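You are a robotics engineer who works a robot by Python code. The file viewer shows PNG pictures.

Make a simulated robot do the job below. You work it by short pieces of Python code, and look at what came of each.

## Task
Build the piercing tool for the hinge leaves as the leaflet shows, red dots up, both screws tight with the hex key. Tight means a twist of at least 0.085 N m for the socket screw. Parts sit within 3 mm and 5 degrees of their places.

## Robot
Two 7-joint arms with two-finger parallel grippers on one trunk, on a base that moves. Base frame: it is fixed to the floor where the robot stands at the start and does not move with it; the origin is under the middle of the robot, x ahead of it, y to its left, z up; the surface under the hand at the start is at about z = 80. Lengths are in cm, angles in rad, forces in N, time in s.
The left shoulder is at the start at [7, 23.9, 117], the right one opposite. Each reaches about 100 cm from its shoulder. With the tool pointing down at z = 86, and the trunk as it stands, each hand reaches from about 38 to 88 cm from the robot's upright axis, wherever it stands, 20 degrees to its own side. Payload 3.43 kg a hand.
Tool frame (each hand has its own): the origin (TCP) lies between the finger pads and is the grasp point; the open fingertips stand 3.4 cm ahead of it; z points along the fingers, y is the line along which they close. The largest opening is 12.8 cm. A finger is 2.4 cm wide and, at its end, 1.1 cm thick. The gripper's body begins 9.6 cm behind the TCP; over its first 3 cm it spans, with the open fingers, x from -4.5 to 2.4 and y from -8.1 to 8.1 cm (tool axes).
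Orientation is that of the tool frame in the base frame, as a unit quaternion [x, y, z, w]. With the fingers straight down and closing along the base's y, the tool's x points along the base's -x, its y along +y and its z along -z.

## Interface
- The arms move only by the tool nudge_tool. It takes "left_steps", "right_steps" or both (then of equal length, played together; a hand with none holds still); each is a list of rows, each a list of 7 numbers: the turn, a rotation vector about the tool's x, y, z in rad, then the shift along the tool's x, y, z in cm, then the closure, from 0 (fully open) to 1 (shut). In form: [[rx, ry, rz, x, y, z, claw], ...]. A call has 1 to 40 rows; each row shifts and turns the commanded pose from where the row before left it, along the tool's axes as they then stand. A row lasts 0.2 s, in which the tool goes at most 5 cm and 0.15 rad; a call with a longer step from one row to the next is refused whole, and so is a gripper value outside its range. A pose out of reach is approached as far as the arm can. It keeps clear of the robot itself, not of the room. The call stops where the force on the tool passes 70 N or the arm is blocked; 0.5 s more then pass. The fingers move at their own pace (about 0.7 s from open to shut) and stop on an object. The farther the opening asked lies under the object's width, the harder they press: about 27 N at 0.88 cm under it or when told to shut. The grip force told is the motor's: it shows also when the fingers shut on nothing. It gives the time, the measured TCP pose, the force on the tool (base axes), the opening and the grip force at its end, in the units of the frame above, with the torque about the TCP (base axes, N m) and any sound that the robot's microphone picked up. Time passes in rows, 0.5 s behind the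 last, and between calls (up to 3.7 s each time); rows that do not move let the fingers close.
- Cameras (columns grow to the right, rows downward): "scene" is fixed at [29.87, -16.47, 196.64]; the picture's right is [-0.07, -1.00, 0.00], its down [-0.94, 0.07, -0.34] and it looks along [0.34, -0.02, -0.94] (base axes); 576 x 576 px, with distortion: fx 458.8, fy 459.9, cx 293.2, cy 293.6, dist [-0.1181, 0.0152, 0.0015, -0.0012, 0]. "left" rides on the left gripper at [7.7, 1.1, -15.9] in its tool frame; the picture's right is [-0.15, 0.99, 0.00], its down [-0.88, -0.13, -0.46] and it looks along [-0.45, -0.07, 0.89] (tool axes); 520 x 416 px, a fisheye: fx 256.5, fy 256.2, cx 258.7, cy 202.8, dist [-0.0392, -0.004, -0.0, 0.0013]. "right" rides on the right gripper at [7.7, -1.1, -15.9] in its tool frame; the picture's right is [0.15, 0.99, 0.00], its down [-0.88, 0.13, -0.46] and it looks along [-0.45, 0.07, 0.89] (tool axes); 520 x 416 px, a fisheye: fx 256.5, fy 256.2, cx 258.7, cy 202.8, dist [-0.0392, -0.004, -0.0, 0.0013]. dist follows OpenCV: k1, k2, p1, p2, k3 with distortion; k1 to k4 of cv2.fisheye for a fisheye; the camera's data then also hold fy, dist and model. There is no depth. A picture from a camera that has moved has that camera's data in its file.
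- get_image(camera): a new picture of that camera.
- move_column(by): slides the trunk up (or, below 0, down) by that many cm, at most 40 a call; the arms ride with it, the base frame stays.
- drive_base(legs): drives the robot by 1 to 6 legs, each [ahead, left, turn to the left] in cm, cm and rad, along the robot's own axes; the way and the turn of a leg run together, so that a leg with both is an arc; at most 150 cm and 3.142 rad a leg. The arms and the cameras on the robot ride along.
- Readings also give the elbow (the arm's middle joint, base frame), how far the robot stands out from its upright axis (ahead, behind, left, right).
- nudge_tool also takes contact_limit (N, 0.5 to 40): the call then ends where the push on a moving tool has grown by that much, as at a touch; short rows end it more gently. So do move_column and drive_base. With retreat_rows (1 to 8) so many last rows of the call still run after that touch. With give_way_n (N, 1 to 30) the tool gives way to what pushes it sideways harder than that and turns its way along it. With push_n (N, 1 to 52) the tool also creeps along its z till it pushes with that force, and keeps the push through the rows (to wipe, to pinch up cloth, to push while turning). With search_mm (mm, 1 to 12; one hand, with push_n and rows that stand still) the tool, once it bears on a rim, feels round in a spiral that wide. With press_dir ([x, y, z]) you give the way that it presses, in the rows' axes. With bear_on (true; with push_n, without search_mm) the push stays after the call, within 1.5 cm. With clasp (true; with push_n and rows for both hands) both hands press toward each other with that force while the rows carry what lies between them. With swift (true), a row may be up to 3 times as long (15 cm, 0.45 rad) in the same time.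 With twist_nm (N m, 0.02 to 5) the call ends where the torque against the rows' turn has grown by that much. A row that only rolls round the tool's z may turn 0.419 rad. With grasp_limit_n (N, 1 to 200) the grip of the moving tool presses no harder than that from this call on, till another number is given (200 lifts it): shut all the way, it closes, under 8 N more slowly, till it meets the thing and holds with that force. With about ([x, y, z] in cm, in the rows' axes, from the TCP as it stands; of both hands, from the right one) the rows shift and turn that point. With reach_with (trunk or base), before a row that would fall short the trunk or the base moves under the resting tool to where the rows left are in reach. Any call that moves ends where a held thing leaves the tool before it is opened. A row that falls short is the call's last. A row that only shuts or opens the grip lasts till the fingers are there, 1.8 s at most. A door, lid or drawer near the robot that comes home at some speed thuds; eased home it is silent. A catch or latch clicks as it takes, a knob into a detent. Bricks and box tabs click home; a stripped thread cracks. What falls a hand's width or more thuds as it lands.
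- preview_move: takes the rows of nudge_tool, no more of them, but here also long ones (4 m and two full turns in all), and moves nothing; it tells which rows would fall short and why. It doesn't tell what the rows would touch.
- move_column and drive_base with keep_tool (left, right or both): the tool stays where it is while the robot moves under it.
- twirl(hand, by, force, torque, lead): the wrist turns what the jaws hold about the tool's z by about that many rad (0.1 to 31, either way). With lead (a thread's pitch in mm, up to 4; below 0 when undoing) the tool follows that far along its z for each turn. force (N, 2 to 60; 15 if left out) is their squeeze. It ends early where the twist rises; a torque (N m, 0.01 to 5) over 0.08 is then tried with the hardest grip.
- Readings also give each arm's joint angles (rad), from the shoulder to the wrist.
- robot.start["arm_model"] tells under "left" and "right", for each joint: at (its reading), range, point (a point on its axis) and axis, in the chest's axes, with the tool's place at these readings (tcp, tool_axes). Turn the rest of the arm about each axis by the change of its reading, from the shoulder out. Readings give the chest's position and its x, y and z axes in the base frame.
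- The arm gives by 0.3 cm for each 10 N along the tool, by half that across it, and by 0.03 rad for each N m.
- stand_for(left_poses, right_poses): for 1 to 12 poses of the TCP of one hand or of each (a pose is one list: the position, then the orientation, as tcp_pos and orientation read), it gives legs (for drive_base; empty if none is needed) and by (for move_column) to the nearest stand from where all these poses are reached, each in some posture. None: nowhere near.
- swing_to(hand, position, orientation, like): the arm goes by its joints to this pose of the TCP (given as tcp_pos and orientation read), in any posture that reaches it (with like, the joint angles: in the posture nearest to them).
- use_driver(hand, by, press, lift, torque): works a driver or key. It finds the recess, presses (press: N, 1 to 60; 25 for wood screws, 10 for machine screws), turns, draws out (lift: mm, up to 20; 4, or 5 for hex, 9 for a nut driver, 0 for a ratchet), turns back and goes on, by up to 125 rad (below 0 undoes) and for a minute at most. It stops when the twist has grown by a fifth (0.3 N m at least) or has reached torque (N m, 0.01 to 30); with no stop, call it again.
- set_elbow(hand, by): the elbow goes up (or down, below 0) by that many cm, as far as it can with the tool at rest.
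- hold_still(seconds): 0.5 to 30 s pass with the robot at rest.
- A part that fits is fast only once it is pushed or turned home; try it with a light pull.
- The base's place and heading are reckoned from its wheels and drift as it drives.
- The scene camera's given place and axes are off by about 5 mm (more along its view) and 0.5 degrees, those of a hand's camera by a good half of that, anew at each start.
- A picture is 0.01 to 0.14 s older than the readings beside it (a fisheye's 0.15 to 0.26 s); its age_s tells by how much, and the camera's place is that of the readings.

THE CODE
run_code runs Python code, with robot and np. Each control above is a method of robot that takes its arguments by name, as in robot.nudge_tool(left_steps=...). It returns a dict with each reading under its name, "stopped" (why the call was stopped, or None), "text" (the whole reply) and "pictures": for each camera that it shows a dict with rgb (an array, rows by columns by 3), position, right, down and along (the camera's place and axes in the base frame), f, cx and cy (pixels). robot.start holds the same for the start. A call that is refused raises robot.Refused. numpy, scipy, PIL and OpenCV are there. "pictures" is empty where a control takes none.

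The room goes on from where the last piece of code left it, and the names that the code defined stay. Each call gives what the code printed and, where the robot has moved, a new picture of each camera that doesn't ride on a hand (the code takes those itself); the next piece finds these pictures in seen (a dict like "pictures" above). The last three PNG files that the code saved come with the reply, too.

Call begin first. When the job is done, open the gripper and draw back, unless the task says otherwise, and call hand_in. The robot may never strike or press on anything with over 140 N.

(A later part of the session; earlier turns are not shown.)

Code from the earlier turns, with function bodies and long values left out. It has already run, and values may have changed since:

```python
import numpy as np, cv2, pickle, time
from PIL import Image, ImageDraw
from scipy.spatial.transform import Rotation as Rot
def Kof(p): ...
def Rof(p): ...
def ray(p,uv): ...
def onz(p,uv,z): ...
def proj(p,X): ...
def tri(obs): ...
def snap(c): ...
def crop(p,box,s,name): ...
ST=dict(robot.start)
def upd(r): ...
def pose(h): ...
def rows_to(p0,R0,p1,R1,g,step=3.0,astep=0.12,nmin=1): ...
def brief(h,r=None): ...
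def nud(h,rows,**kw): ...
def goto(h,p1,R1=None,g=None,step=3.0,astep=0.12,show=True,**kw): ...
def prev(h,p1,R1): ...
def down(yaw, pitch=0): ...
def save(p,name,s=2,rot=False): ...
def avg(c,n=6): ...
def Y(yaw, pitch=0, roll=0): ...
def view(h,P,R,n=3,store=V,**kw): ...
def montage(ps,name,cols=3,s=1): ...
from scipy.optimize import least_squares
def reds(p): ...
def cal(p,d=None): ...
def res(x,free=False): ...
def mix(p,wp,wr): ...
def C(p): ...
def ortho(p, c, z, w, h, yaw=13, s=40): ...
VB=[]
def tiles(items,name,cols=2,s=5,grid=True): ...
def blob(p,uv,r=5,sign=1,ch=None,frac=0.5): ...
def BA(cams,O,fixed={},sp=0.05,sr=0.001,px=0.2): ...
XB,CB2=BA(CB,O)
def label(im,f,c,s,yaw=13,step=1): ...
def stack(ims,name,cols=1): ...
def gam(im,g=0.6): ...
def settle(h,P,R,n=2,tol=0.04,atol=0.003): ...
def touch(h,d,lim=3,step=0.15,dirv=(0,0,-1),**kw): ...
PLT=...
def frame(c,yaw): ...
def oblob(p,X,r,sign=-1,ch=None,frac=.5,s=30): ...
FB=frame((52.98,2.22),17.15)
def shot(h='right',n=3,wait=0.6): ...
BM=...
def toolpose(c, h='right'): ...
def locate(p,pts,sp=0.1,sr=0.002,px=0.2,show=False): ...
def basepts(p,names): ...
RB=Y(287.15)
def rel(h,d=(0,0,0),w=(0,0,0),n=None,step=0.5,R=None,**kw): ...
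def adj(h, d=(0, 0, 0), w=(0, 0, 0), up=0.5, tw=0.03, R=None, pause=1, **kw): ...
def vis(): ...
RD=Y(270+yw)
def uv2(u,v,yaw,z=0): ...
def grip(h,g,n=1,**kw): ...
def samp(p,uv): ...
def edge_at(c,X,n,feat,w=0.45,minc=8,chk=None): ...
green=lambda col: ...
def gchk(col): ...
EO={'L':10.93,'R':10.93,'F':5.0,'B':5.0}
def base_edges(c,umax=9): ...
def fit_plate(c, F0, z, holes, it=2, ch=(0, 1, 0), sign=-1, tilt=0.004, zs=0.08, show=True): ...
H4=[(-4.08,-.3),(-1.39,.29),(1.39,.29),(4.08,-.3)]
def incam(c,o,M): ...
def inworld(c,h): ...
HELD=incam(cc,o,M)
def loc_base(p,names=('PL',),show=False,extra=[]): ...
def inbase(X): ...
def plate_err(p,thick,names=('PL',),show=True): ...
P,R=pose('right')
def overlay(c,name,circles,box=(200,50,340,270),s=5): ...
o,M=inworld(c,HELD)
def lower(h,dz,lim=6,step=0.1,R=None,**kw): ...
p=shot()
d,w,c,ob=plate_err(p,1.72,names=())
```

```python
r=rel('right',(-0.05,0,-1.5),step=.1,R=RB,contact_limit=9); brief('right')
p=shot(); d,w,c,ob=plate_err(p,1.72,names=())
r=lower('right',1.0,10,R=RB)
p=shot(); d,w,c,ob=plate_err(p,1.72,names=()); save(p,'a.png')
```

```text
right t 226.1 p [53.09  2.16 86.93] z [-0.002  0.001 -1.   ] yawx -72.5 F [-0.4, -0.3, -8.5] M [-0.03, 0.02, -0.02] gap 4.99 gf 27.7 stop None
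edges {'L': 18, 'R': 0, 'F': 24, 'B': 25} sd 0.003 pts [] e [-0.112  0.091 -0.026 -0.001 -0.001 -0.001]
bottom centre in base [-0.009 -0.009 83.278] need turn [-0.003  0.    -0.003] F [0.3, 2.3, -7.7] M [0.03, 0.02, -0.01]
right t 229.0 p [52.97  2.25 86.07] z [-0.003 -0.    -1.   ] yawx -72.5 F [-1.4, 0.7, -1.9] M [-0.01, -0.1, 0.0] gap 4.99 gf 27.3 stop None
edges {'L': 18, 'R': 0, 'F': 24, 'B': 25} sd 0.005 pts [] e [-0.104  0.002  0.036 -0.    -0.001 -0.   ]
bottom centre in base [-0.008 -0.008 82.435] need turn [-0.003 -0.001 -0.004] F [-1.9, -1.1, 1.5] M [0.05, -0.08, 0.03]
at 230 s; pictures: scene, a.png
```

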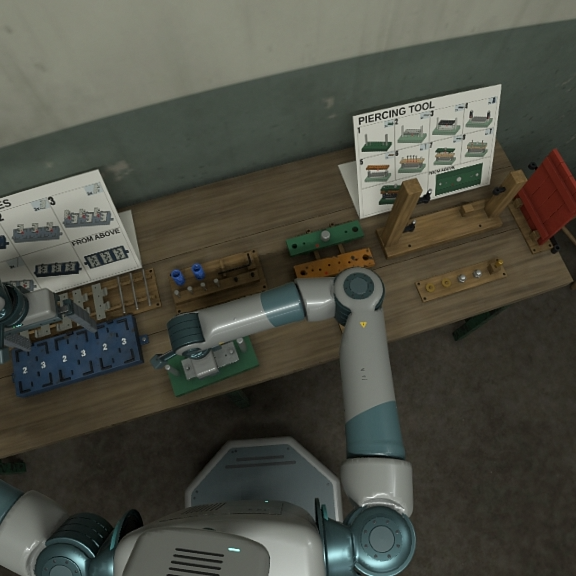

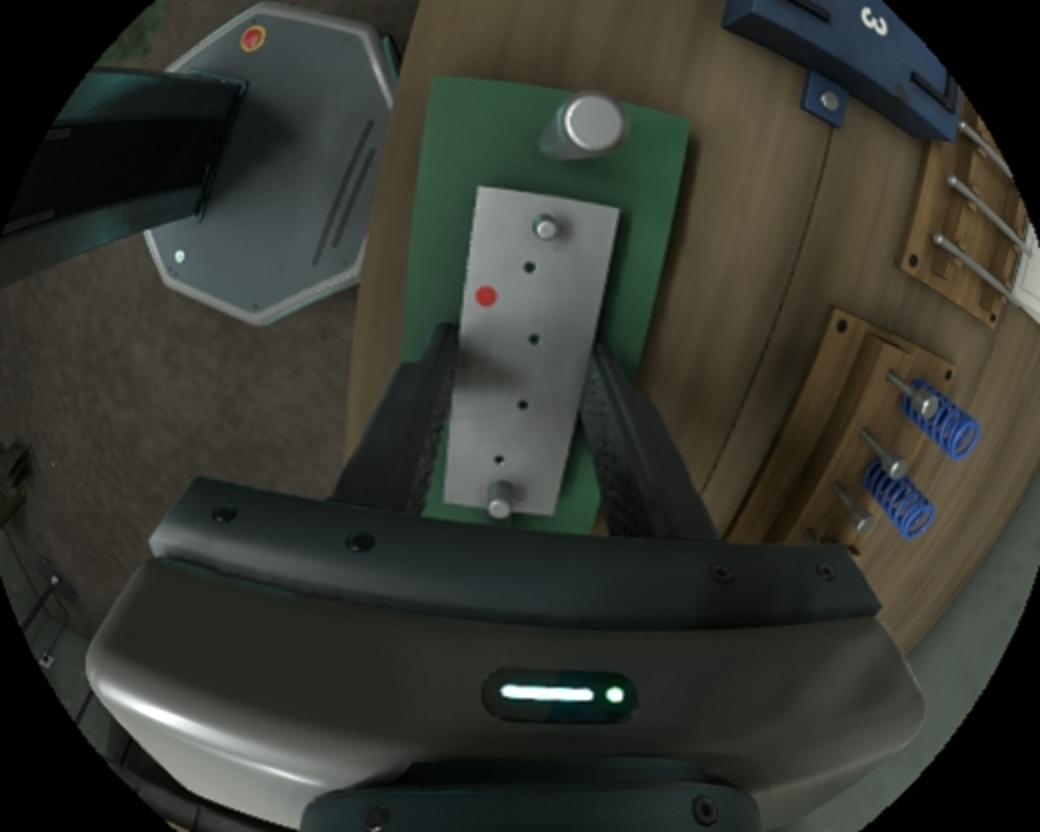

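```python
grip('right',1-6.6/12.8,2)
rel('right',(0,0,3),R=RB,step=.6)
PD=shot(); cD=loc_base(PD,(),True); o,M=fit_plate(cD,FB,84.15,[(u,v,.2) for u,v in H4],zs=.3); print('die',inbase(o))
goto('right',FB(0,0,99),RB,step=2,show=False)
c,yw=PLT['strip']; RD=Y(270+yw)
goto('right',[*c,99],RD,g=1-6.4/12.8,show=False)
goto('right',[*c,87.5],RD,step=2)
p=shot(); cc=C(p)
im,f=ortho(cc,c,82.35,18,11,s=50); label(gam(im),f,c,50).save('a.png'); save(PD,'b.png')
STRH=[(-5.665,0,.4),(5.665,0,.54)]+[(u,v,.2) for u,v in H4]+[(-2.75,-1.68,.4,dict(ch=(1,-1,0),sign=1))]
o,M=fit_plate(cc,frame(c,yw),82.35,STRH); P,R=toolpose(cc); print(o,P,R.inv().apply(o-P),R.inv().as_matrix()@M)
```

```text
right t 231.6 p [53.02  2.22 86.08] z [-0.003 -0.    -1.   ] yawx -72.59 F [0.5, 0.0, 0.1] M [-0.01, 0.0, 0.0] gap 6.6 gf 0.0 stop None
edges {'L': 20, 'R': 18, 'F': 22, 'B': 28} sd 0.011 pts [] e [-0.047  0.033 -0.039 -0.003  0.    -0.001]
plate n 4 res [ 0.  -0.  -0.1  0.   0.1 -0.  -0.   0. ] x [ 0.017 -0.014 -0.044  0.     0.     0.002]
die [ 0.018  0.012 84.106]
right t 240.3 p [ 69.54 -32.78  87.47] z [-0.002  0.004 -1.   ] yawx -77.02 F [-0.1, 0.2, -0.7] M [0.02, 0.0, -0.02] gap 6.38 gf 0.1 stop None
plate n 7 res [ 0.1  0.1  0.1 -0.7 -0.1 -0.1  0.1 -0.1 -0.   0.  -0.1  0.2  0.   0.2] x [ 0.098 -0.057  0.108 -0.002 -0.001 -0.004]
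[ 69.618 -33.037  82.458] [ 69.489 -32.818  87.551] [-0.258  0.072  5.092] [[-1.    -0.003  0.005]
 [-0.003  1.     0.   ]
 [-0.005  0.    -1.   ]]
at 241 s; pictures: scene, a.png, b.png
```

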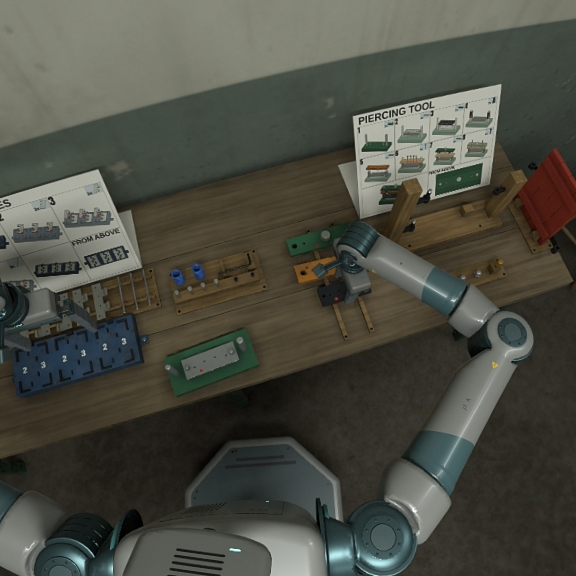

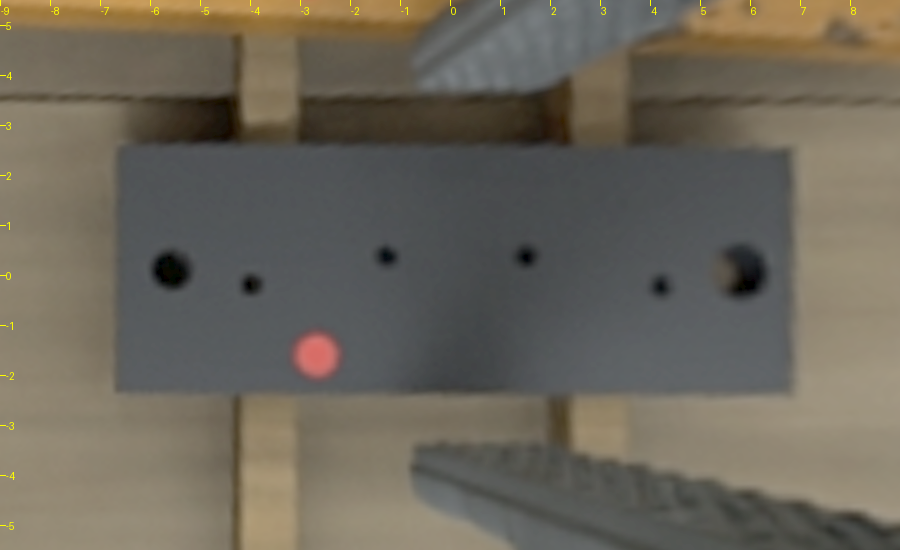

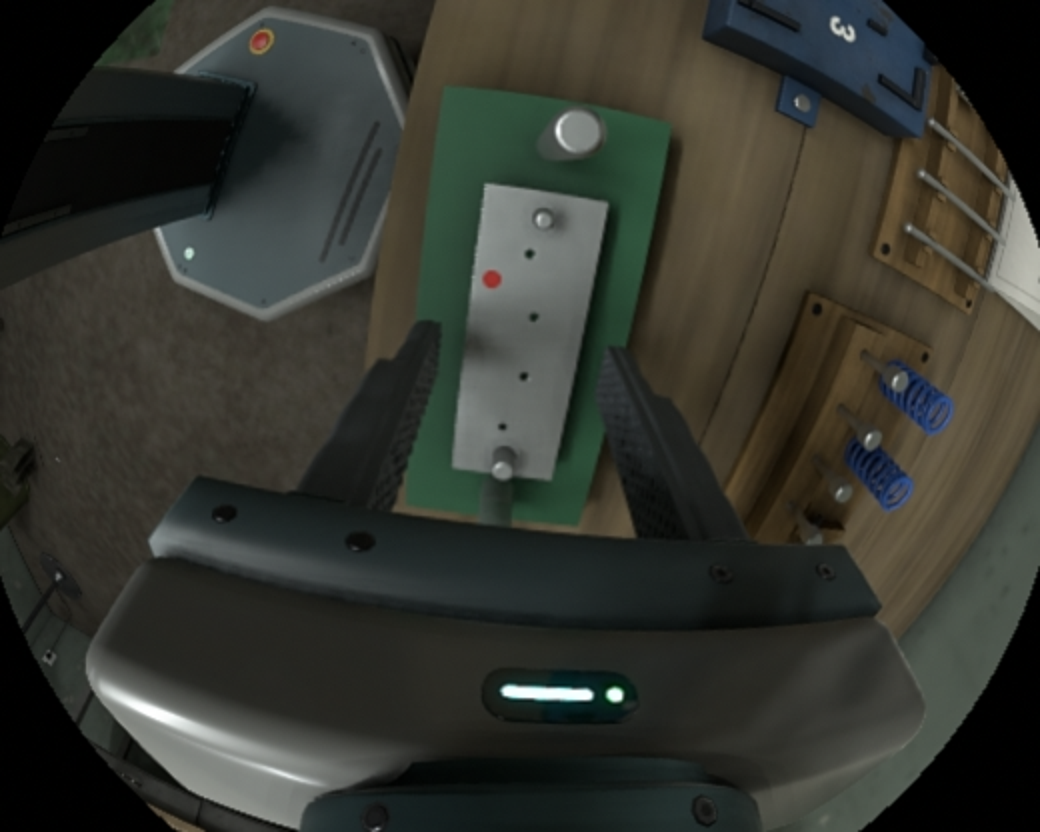

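```python
dd=o+[0,0,2.35]-P
rel('right',dd*[1,1,0]+[0,0,-.5],R=RD); rel('right',(0,0,dd[2]+.5),R=RD,contact_limit=6); brief('right')
grip('right',1.0,2)
rel('right',(0,0,1.5),R=RD,step=.3); p=shot(); brief('right')
cc=C(p); P,R=toolpose(cc)
o,M=fit_plate(cc,frame(P[:2],13),P[2]-2.35,STRH,zs=.15); HELD=incam(cc,o,M); print(R.inv().apply(o-P),R.inv().as_matrix()@M)
goto('right',[P[0],P[1],100],RD,step=1.5,show=False)
goto('right',FB(0,0,100),RB,step=2,show=False)
goto('right',FB(0,0,91.5),RB,step=1)
p=shot(); d,w,c,ob=plate_err(p,1.2,names=())
rel('right',d+[0,0,85.7-ob[2]],w+[0,0,.002],R=RB,step=.5)
p=shot(); d,w,c,ob=plate_err(p,1.2,names=()); save(p,'a.png')
```

```text
right t 243.0 p [ 69.57 -33.26  84.8 ] z [ 0.001  0.004 -1.   ] yawx -77.02 F [0.4, -0.6, -0.7] M [0.0, 0.02, 0.01] gap 6.38 gf 0.0 stop None
right t 244.1 p [ 69.57 -33.24  84.78] z [-0.002  0.004 -1.   ] yawx -77.02 F [0.0, 1.3, -0.4] M [-0.13, -0.17, 0.04] gap 4.98 gf 27.0 stop None
right t 246.2 p [ 69.5  -32.9   86.05] z [-0.002  0.004 -1.   ] yawx -77.02 F [-0.1, 0.2, -5.6] M [-0.02, 0.02, 0.0] gap 4.98 gf 26.9 stop None
plate n 7 res [ 0.   0.1  0.1 -0.6 -0.  -0.3 -0.  -0.1 -0.   0.1 -0.2  0.3  0.   0.2] x [ 0.011  0.14   0.099 -0.001 -0.001 -0.005]
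[0.125 0.045 2.251] [[-1.    -0.004  0.005]
 [-0.004  1.    -0.002]
 [-0.005 -0.002 -1.   ]]
right t 256.4 p [53.01  2.   91.82] z [-0.004  0.001 -1.   ] yawx -72.75 F [-1.3, -0.4, -6.2] M [0.0, 0.06, 0.0] gap 4.98 gf 26.5 stop None
edges {'L': 22, 'R': 4, 'F': 28, 'B': 25} sd 0.014 pts [] e [-0.108  0.083  0.008 -0.002 -0.    -0.   ]
bottom centre in base [ 0.1   -0.02  88.393] need turn [ 0.005 -0.003  0.003] F [0.5, 0.0, -5.6] M [-0.04, 0.0, -0.02]
edges {'L': 19, 'R': 17, 'F': 26, 'B': 25} sd 0.014 pts [] e [-0.041  0.032 -0.074 -0.001 -0.001 -0.   ]
bottom centre in base [ 0.097  0.021 85.62 ] need turn [-0.002  0.006  0.003] F [0.9, 0.3, -6.2] M [-0.03, 0.0, 0.01]
at 259 s; pictures: scene, a.png
```

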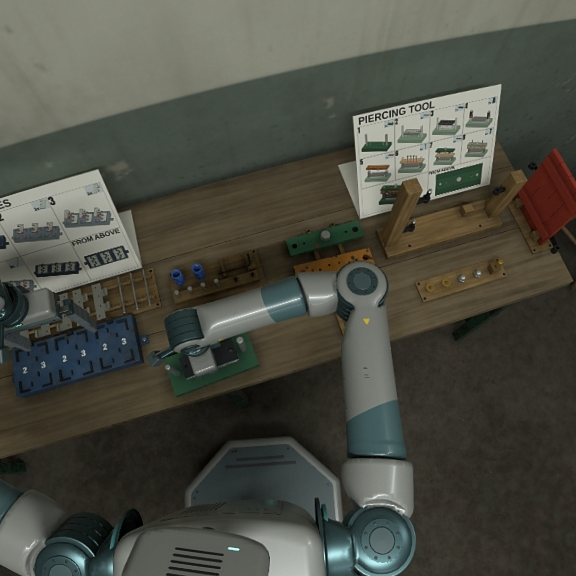

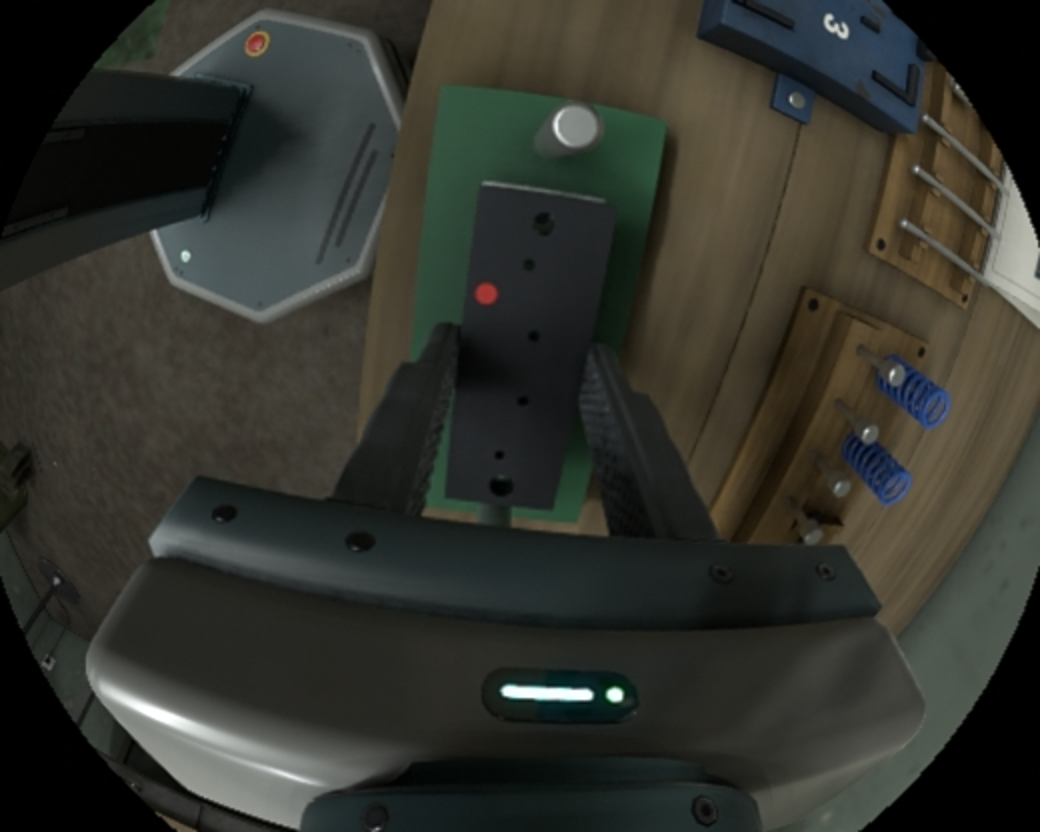

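```python
rel('right',d*[1,1,0],(0,0,.003),R=RB)
p=shot(); d,w,c,ob=plate_err(p,1.2,names=())
if np.linalg.norm(d[:2])<0.09:
    r=lower('right',0.9,7,R=RB)
    p=shot(); d,w,c,ob=plate_err(p,1.2,names=())
```

```text
edges {'L': 19, 'R': 15, 'F': 26, 'B': 25} sd 0.017 pts [] e [-0.05  -0.012  0.006 -0.    -0.     0.   ]
bottom centre in base [-0.102  0.024 85.591] need turn [-0.001  0.005 -0.006] F [-0.5, -0.4, -5.2] M [0.0, 0.01, -0.02]
at 261 s; pictures: scene
```

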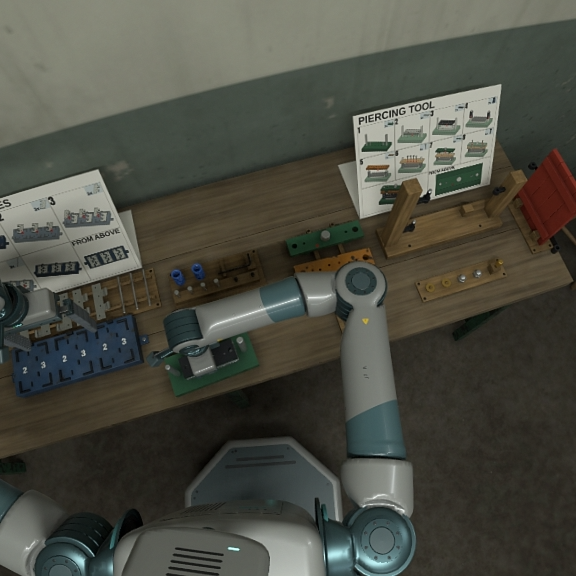

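```python
rel('right',d*[.8,.8,0]+[0,0,-.1],(0,0,-.002),R=RB)
p=shot(); d,w,c,ob=plate_err(p,1.2,names=())
r=lower('right',0.8,7,R=RB)
p=shot(); d,w,c,ob=plate_err(p,1.2,names=())
```

```text
edges {'L': 19, 'R': 15, 'F': 26, 'B': 25} sd 0.012 pts [] e [-0.07   0.042 -0.018 -0.001  0.     0.   ]
bottom centre in base [-0.016 -0.071 85.5  ] need turn [-0.001  0.005 -0.004] F [1.3, -0.3, -6.1] M [0.06, -0.03, -0.07]
right t 263.5 p [53.06  2.16 88.32] z [ 0.003  0.008 -1.   ] yawx -72.43 F [2.5, -2.0, -4.6] M [-0.05, -0.11, -0.11] gap 4.98 gf 27.1 stop None
edges {'L': 19, 'R': 0, 'F': 25, 'B': 25} sd 0.006 pts [] e [-0.086  0.049 -0.027 -0.001 -0.001  0.   ]
bottom centre in base [-0.063 -0.021 84.839] need turn [-0.002  0.006 -0.002] F [2.4, -1.1, -5.4] M [-0.01, -0.08, -0.14]
at 264 s; pictures: scene
```

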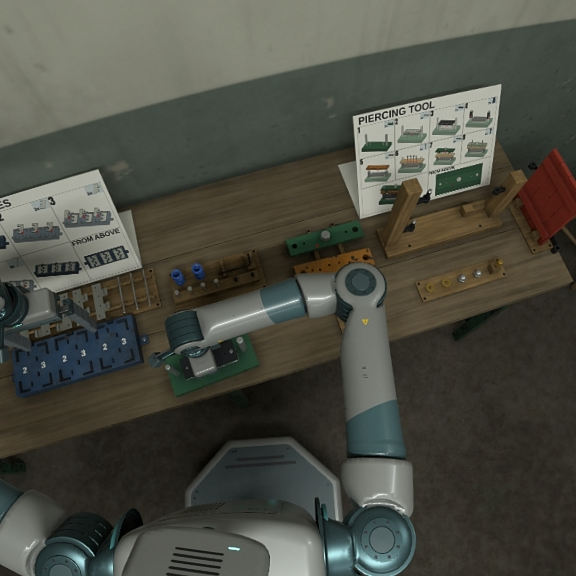

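```python
r=rel('right',(0.04,-0.03,-1.0),(0,0,-.003),step=.08,R=RB,contact_limit=9); brief('right')
p=shot(); d,w,c,ob=plate_err(p,1.2,names=())
if ob[2]<84.25:
    grip('right',1-6.6/12.8,2)
    rel('right',(0,0,3),R=RB,step=.6)
    PD=shot(); cD=loc_base(PD,(),True); o,M=fit_plate(cD,FB,85.3,[(u,v,.2) for u,v in H4]+[STRH[-1]],zs=.3); print('strip',inbase(o)); save(PD,'a.png')
    goto('right',FB(0,0,99),RB,step=2,show=False)
    VS=[]
    view('right',[72,0,94],Y(283),store=VS,g=1-9/12.8)
    view('right',[74,6,93],Y(283),store=VS)
    view('right',[76,8,93],Y(360),store=VS)
    view('right',[77,2,93],Y(360,-15),store=VS)
    montage(VS,'b.png',2)
```

```text
right t 267.2 p [53.02  2.22 87.62] z [ 0.     0.007 -1.   ] yawx -72.34 F [1.3, 0.3, -5.9] M [-0.04, -0.02, -0.05] gap 4.98 gf 27.5 stop stopped in row 13 (right hand): the force on the tool changed by as much as was asked; the commanded pose now lies on the row's line, as far along as the tool got
edges {'L': 18, 'R': 0, 'F': 25, 'B': 25} sd 0.006 pts [] e [-0.053  0.077 -0.021 -0.001 -0.001  0.001]
bottom centre in base [-0.059 -0.019 84.182] need turn [-0.002  0.005 -0.002] F [2.7, -0.8, -7.0] M [-0.04, -0.05, -0.11]
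right t 268.4 p [52.86  2.29 87.53] z [ 0.     0.007 -1.   ] yawx -72.43 F [-0.9, -0.4, 0.0] M [-0.01, -0.01, 0.01] gap 6.58 gf 0.0 stop None
edges {'L': 21, 'R': 19, 'F': 23, 'B': 29} sd 0.012 pts [] e [-0.1    0.024 -0.009 -0.002 -0.001  0.001]
plate n 5 res [ 0.2 -0.4 -0.  -0.1  0.   0.4 -0.  -0.2 -0.2  1.4] x [ 0.001 -0.172 -0.378 -0.001 -0.001 -0.006]
strip [ 0.164 -0.049 84.922]
at 281 s; pictures: scene, a.png, b.png
```

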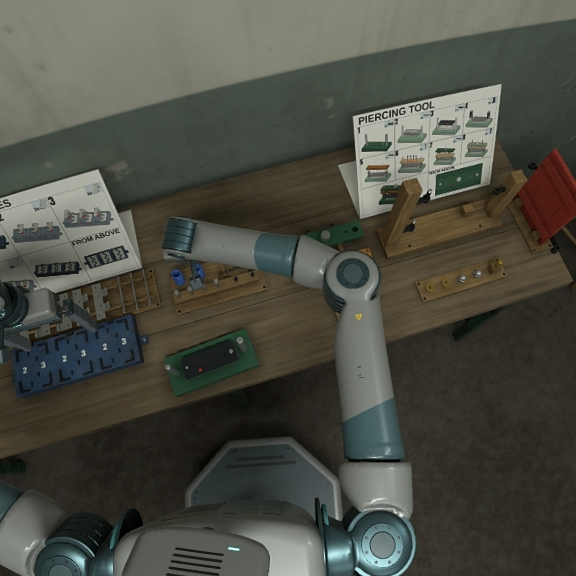

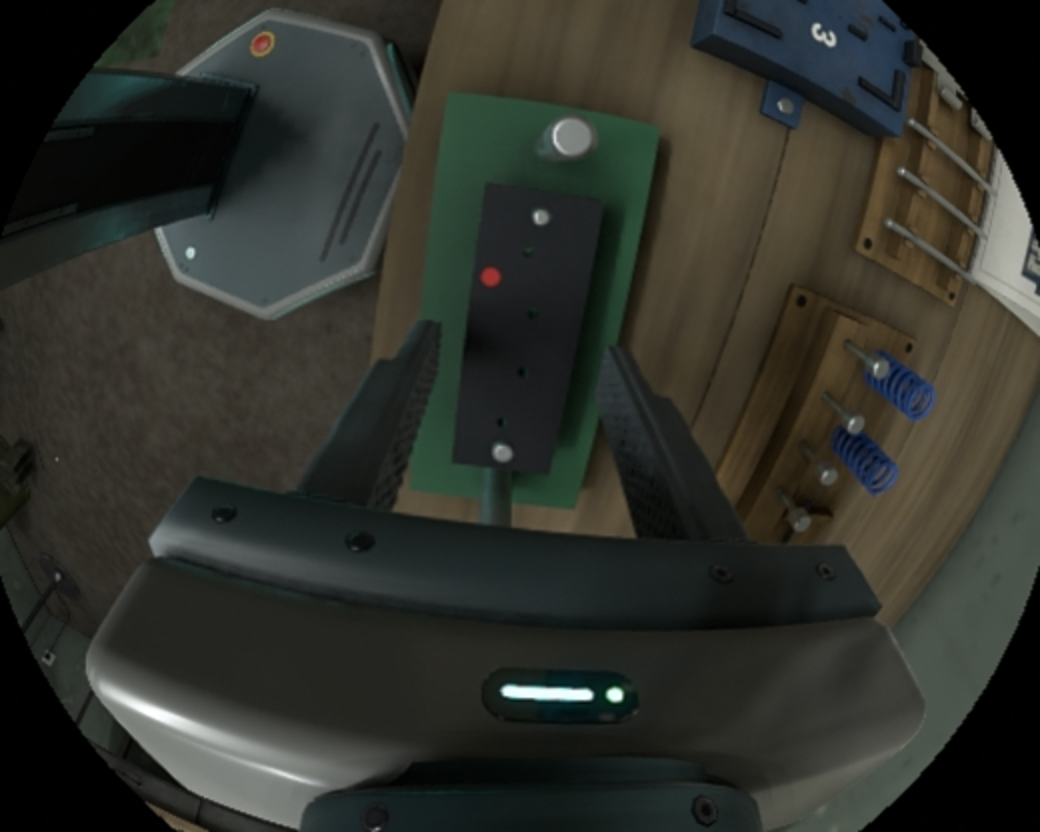

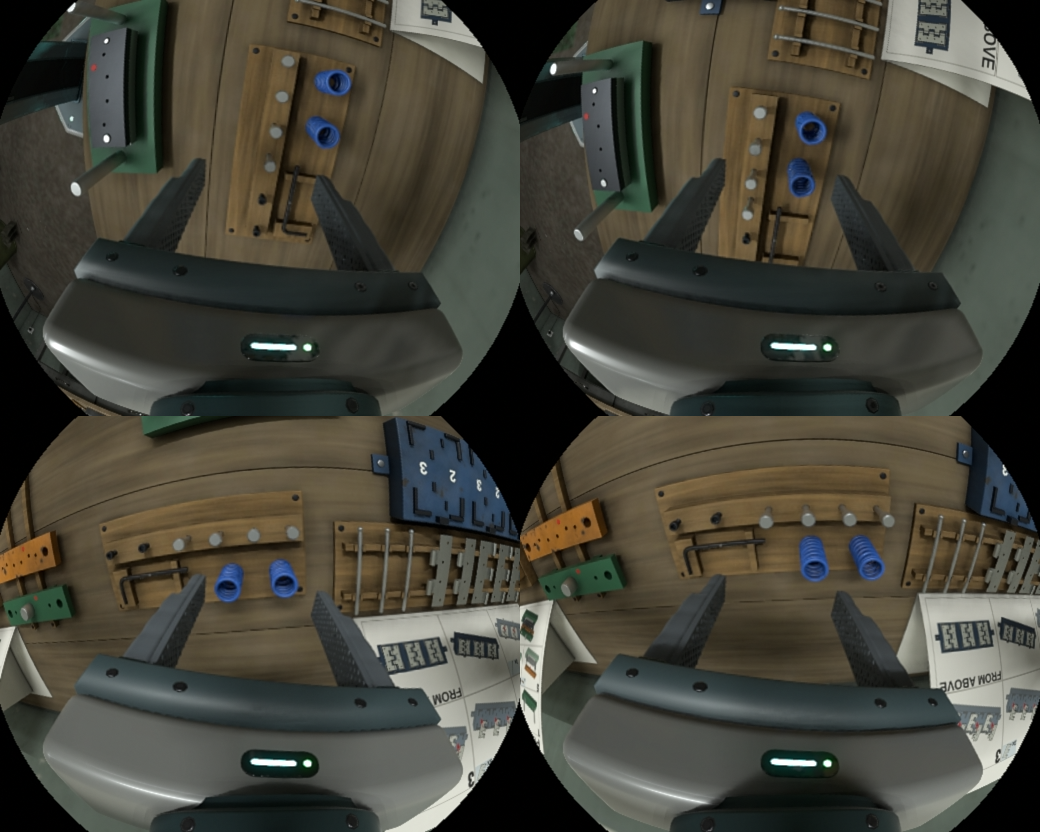

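```python
tiles([(VS[0],(290,55,370,165)),(VS[1],(250,100,330,210)),(VS[2],(200,120,310,200)),(VS[3],(265,105,375,185)),(VB[7],(200,40,310,110)),(VB[5],(295,0,375,95))],'a.png',cols=3,s=5)
```

```text
at 281 s; pictures: a.png
```

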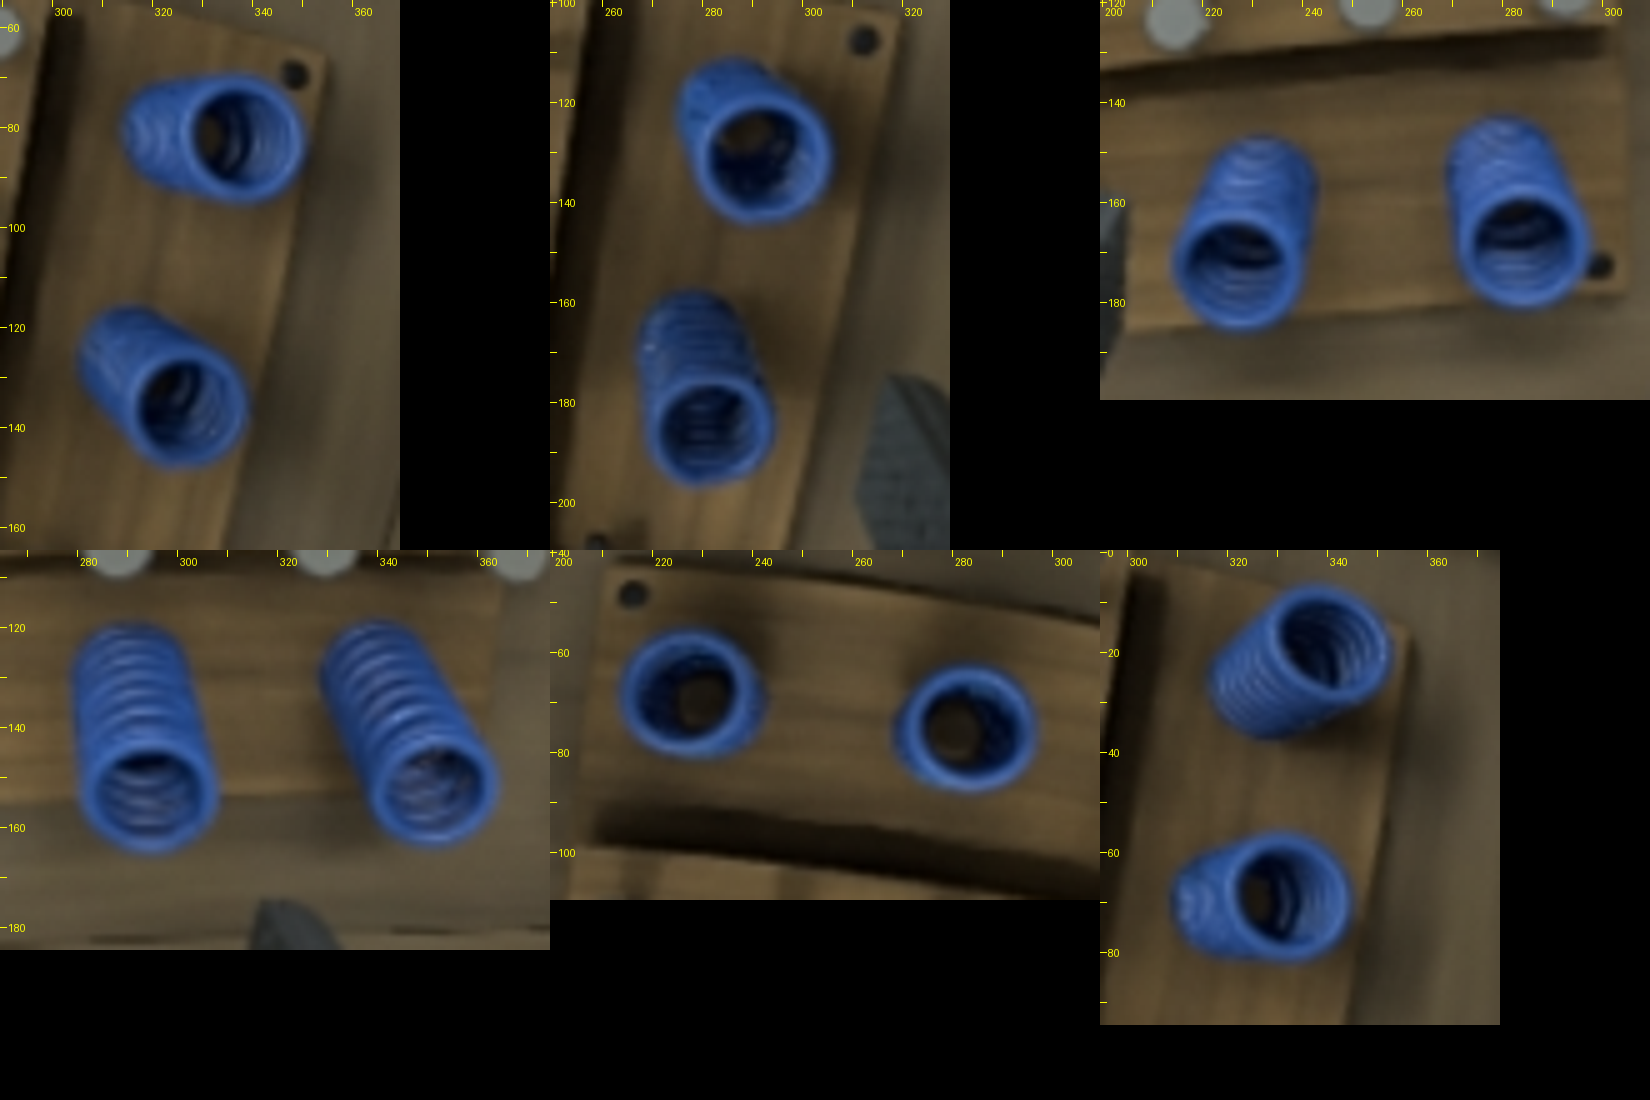

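```python
CS=[C(p) for p in VS]+[CB2[7],CB2[5],CB2[6],CB2[4]]
O={'s1':[(0,(338.2,82.3,25.5)),(1,(291.6,131.2,26.)),(2,(284.3,169.2,25)),(3,(351.4,152.2,24)),(4,(226.8,68.2,26))],
   's2':[(0,(327,136,24)),(1,(281,185.6,23)),(2,(227.2,174.2,24)),(3,(294,153.6,25)),(4,(283.6,75.4,26)),(5,(332.4,68.8,25))]}
O={k:[(i,np.array(u)) for i,u in v] for k,v in O.items()}
for n in ('p1','p2','p3','p4','r2','r3','r4'):
    O[n]=[]
    for i in range(8):
        uv=proj(CS[i],XB[n])[0]; b=blob(CS[i],uv,r=8 if n[0]=='p' else 4,sign=1 if n[0]=='p' else -1,ch=(0,0,1) if n[0]=='p' else (1,0,0))
        if b is not None and np.linalg.norm(b[:2]-uv)<1.8: O[n].append((i,b[:3]))
XS,CS2=BA(CS,O,px=.25)
ims=[]
for i in (0,2,3,4,5,6):
    im,f=ortho(CS2[i],(77.5,-5),82.2,14,11,s=40); ims.append(label(gam(im,.7),f,None,40))
stack(ims,'a.png',3)
```

```text
s1 [75.731 10.409 86.015] err [0.3 0.2 0.4 0.3 0.3] dia 2.42
s2 [76.942  5.07  86.107] err [0.3 0.4 0.7 0.6 0.3 0.3] dia 2.33
p1 [70.625 10.281 86.079] err [0.2 0.2 0.1 0.1 0.2 0.1 0.1] dia 1.02
p2 [71.408  6.871 86.101] err [0.1 0.2 0.3 0.2 0.1 0.1 0.1 0. ] dia 1.04
p3 [72.183  3.464 86.134] err [0.3 0.5 0.2 0.2 0.2 0.1 0.1 0.1] dia 1.06
p4 [72.971  0.049 86.122] err [0.3 0.7 0.1 0.4 0.1 0.1 0.3 0.2] dia 1.04
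r2 [83.084 -9.703 80.52 ] err [0.6 1.2 0.9 0.3 0.1 0.3 0.1] dia 0.61
r3 [ 72.507 -12.096  80.51 ] err [0.2 1.  0.4 0.3 0.1 0.2 0.1 0.1] dia 0.66
r4 [67.308 10.76  80.641] err [0.3 0.1 0.2 0.1 0.2 0.  0.2] dia 0.68
at 281 s; pictures: a.png
```

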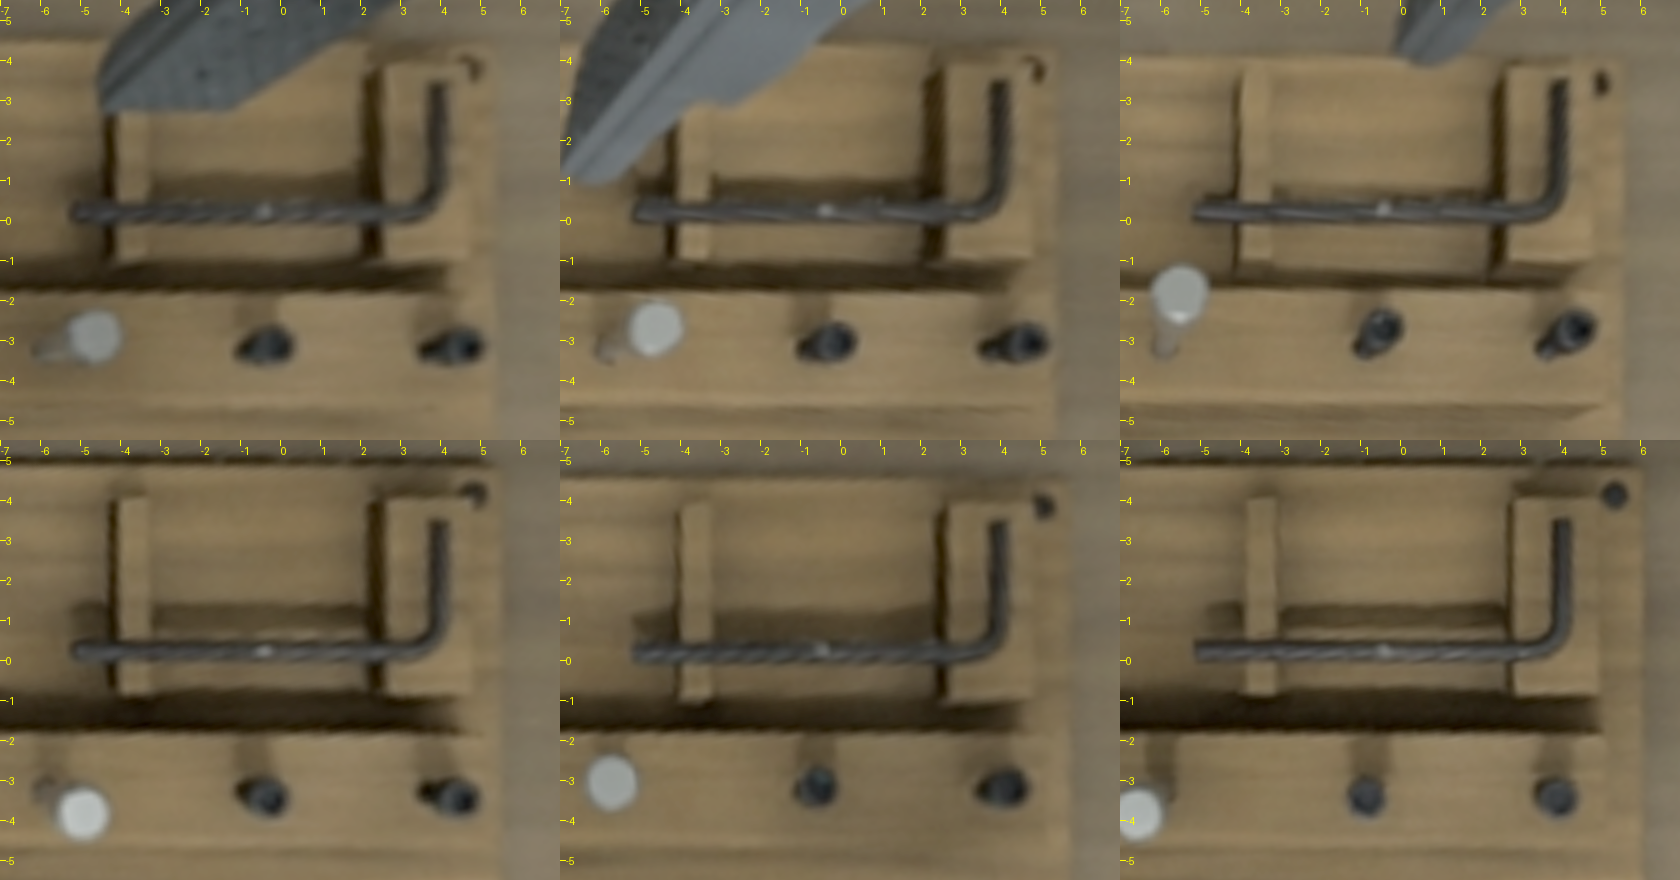

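```python
RK=Y(283)
def est(h='right',n=2):
    p=shot(h,n=n); c=C(p); P,R=toolpose(c,h); return p,c,P,R
def approach(h,P,R,above=3.0,lim=5):
    # come down on P from above with a correction from the readings
    P=np.array(P,float)
    goto(h,P+[0,0,above],R,step=2,show=False)
    p,c,P1,R1=est(h); w=(R*R1.inv()).as_rotvec()
    rel(h,(P-P1)*[1,1,0]+[0,0,-.6],w,R=R1,n=1)
    p,c,P1,R1=est(h)
    r=rel(h,(P-P1)*[.7,.7,1],R=R,contact_limit=lim,step=.3)
    p,c,P1,R1=est(h); print('approach err',P1-P,(R1*R.inv()).as_rotvec(),r['stopped'],ST[h+'_wrist_force']); return p,c,P1,R1
goto('right',[75.73,10.41,95],RK,g=1-4.4/12.8,show=False)
p,c,P,R=approach('right',[75.73,10.41,87.0],RK,above=4.0)
save(p,'a.png')
grip('right',1.0,2,grasp_limit_n=14)
rel('right',(0,0,3),R=RK,step=.3,contact_limit=6); brief('right')
p=shot(); save(p,'b.png')
```

```text
approach err [ 0.142  0.064 -0.03 ] [-0.001 -0.001  0.001] None [-0.3, 0.3, -1.0]
right t 291.9 p [75.92 10.26 86.89] z [-0.002 -0.006 -1.   ] yawx -76.76 F [-0.4, -1.4, 0.8] M [-0.02, -0.01, -0.01] gap 2.55 gf 12.7 stop None
right t 294.3 p [75.79 10.35 89.82] z [-0.004 -0.005 -1.   ] yawx -76.76 F [-0.3, -0.6, -0.4] M [-0.03, -0.01, 0.01] gap 2.55 gf 12.9 stop None
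at 295 s; pictures: scene, a.png, b.png
```

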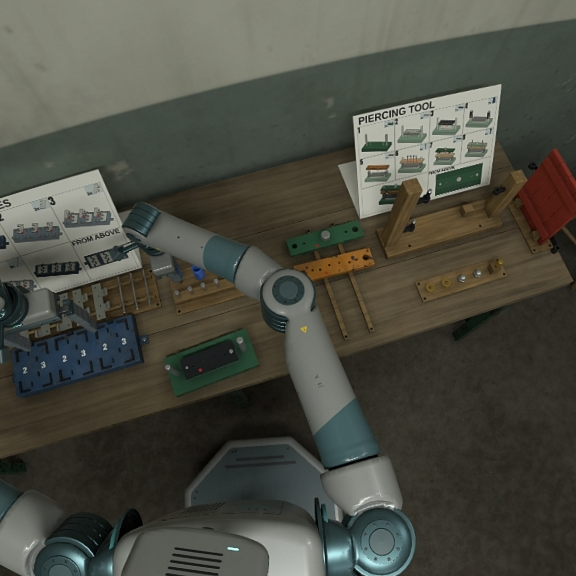

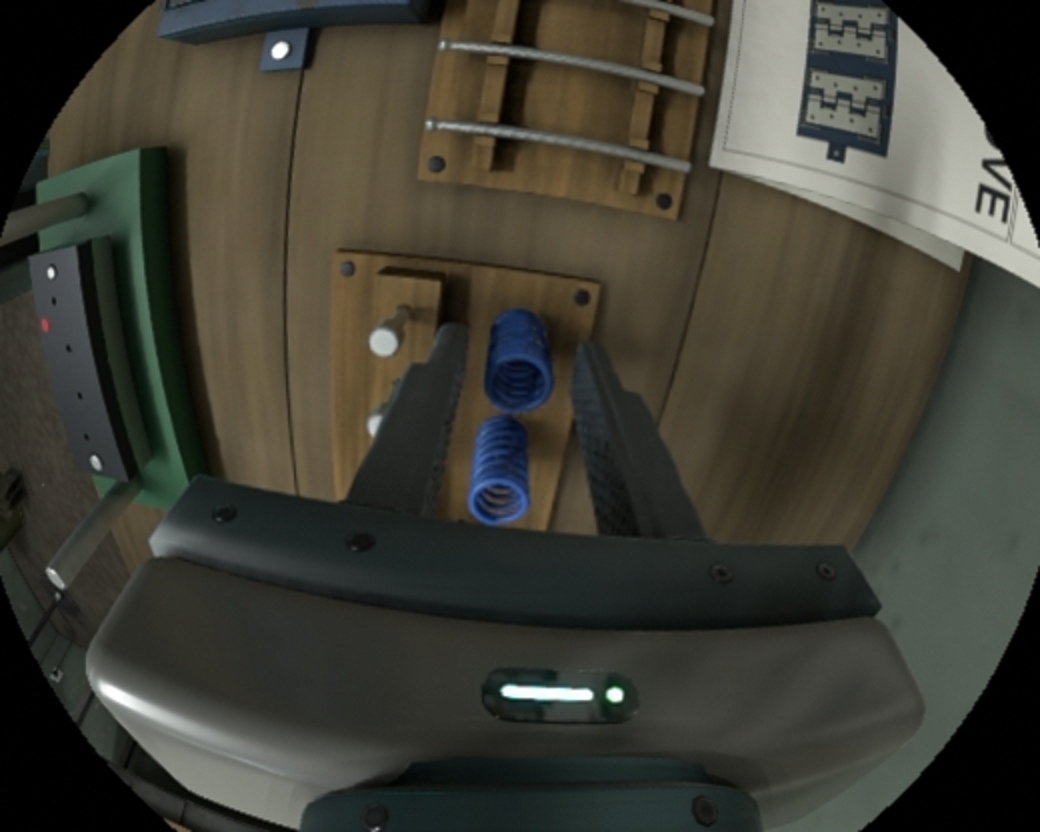

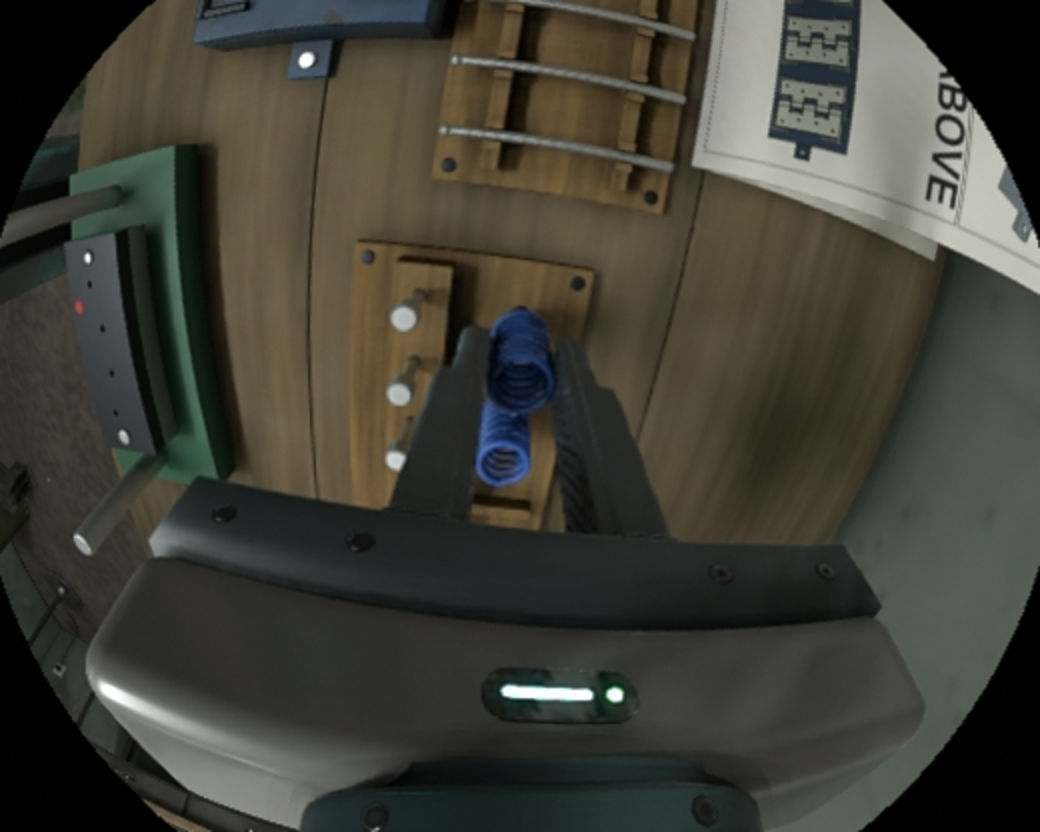

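```python
goto('right',[74,9,102.5],RK,step=2,show=False)
goto('right',FB(-8.74,0,101),RB,step=2,show=False)
p,c,P,R=est(n=4)
def toolcirc(c,h,items,name,box,s=10,g=0.6):
    P,R=toolpose(c,h); im=Image.fromarray(gam(c['rgb'],g)).crop(box); im=im.resize((im.width*s,im.height*s),Image.BICUBIC); dr=ImageDraw.Draw(im)
    for X,r,col in items:
        a=np.linspace(0,2*np.pi,25); q=(proj(c,P+R.apply(np.array(X)+r*np.c_[np.cos(a),np.sin(a),0*a]))-box[:2]+.5)*s
        for t in q: dr.ellipse([t[0]-1.5,t[1]-1.5,t[0]+1.5,t[1]+1.5],fill=col)
    if name: im.save(name)
    return im
toolcirc(c,'right',[((0,0,.85),1.25,'red'),((0,0,6.35),1.25,'yellow')],'a.png',(220,125,305,220))
save(p,'b.png')
```

```text
at 301 s; pictures: scene, a.png, b.png
```

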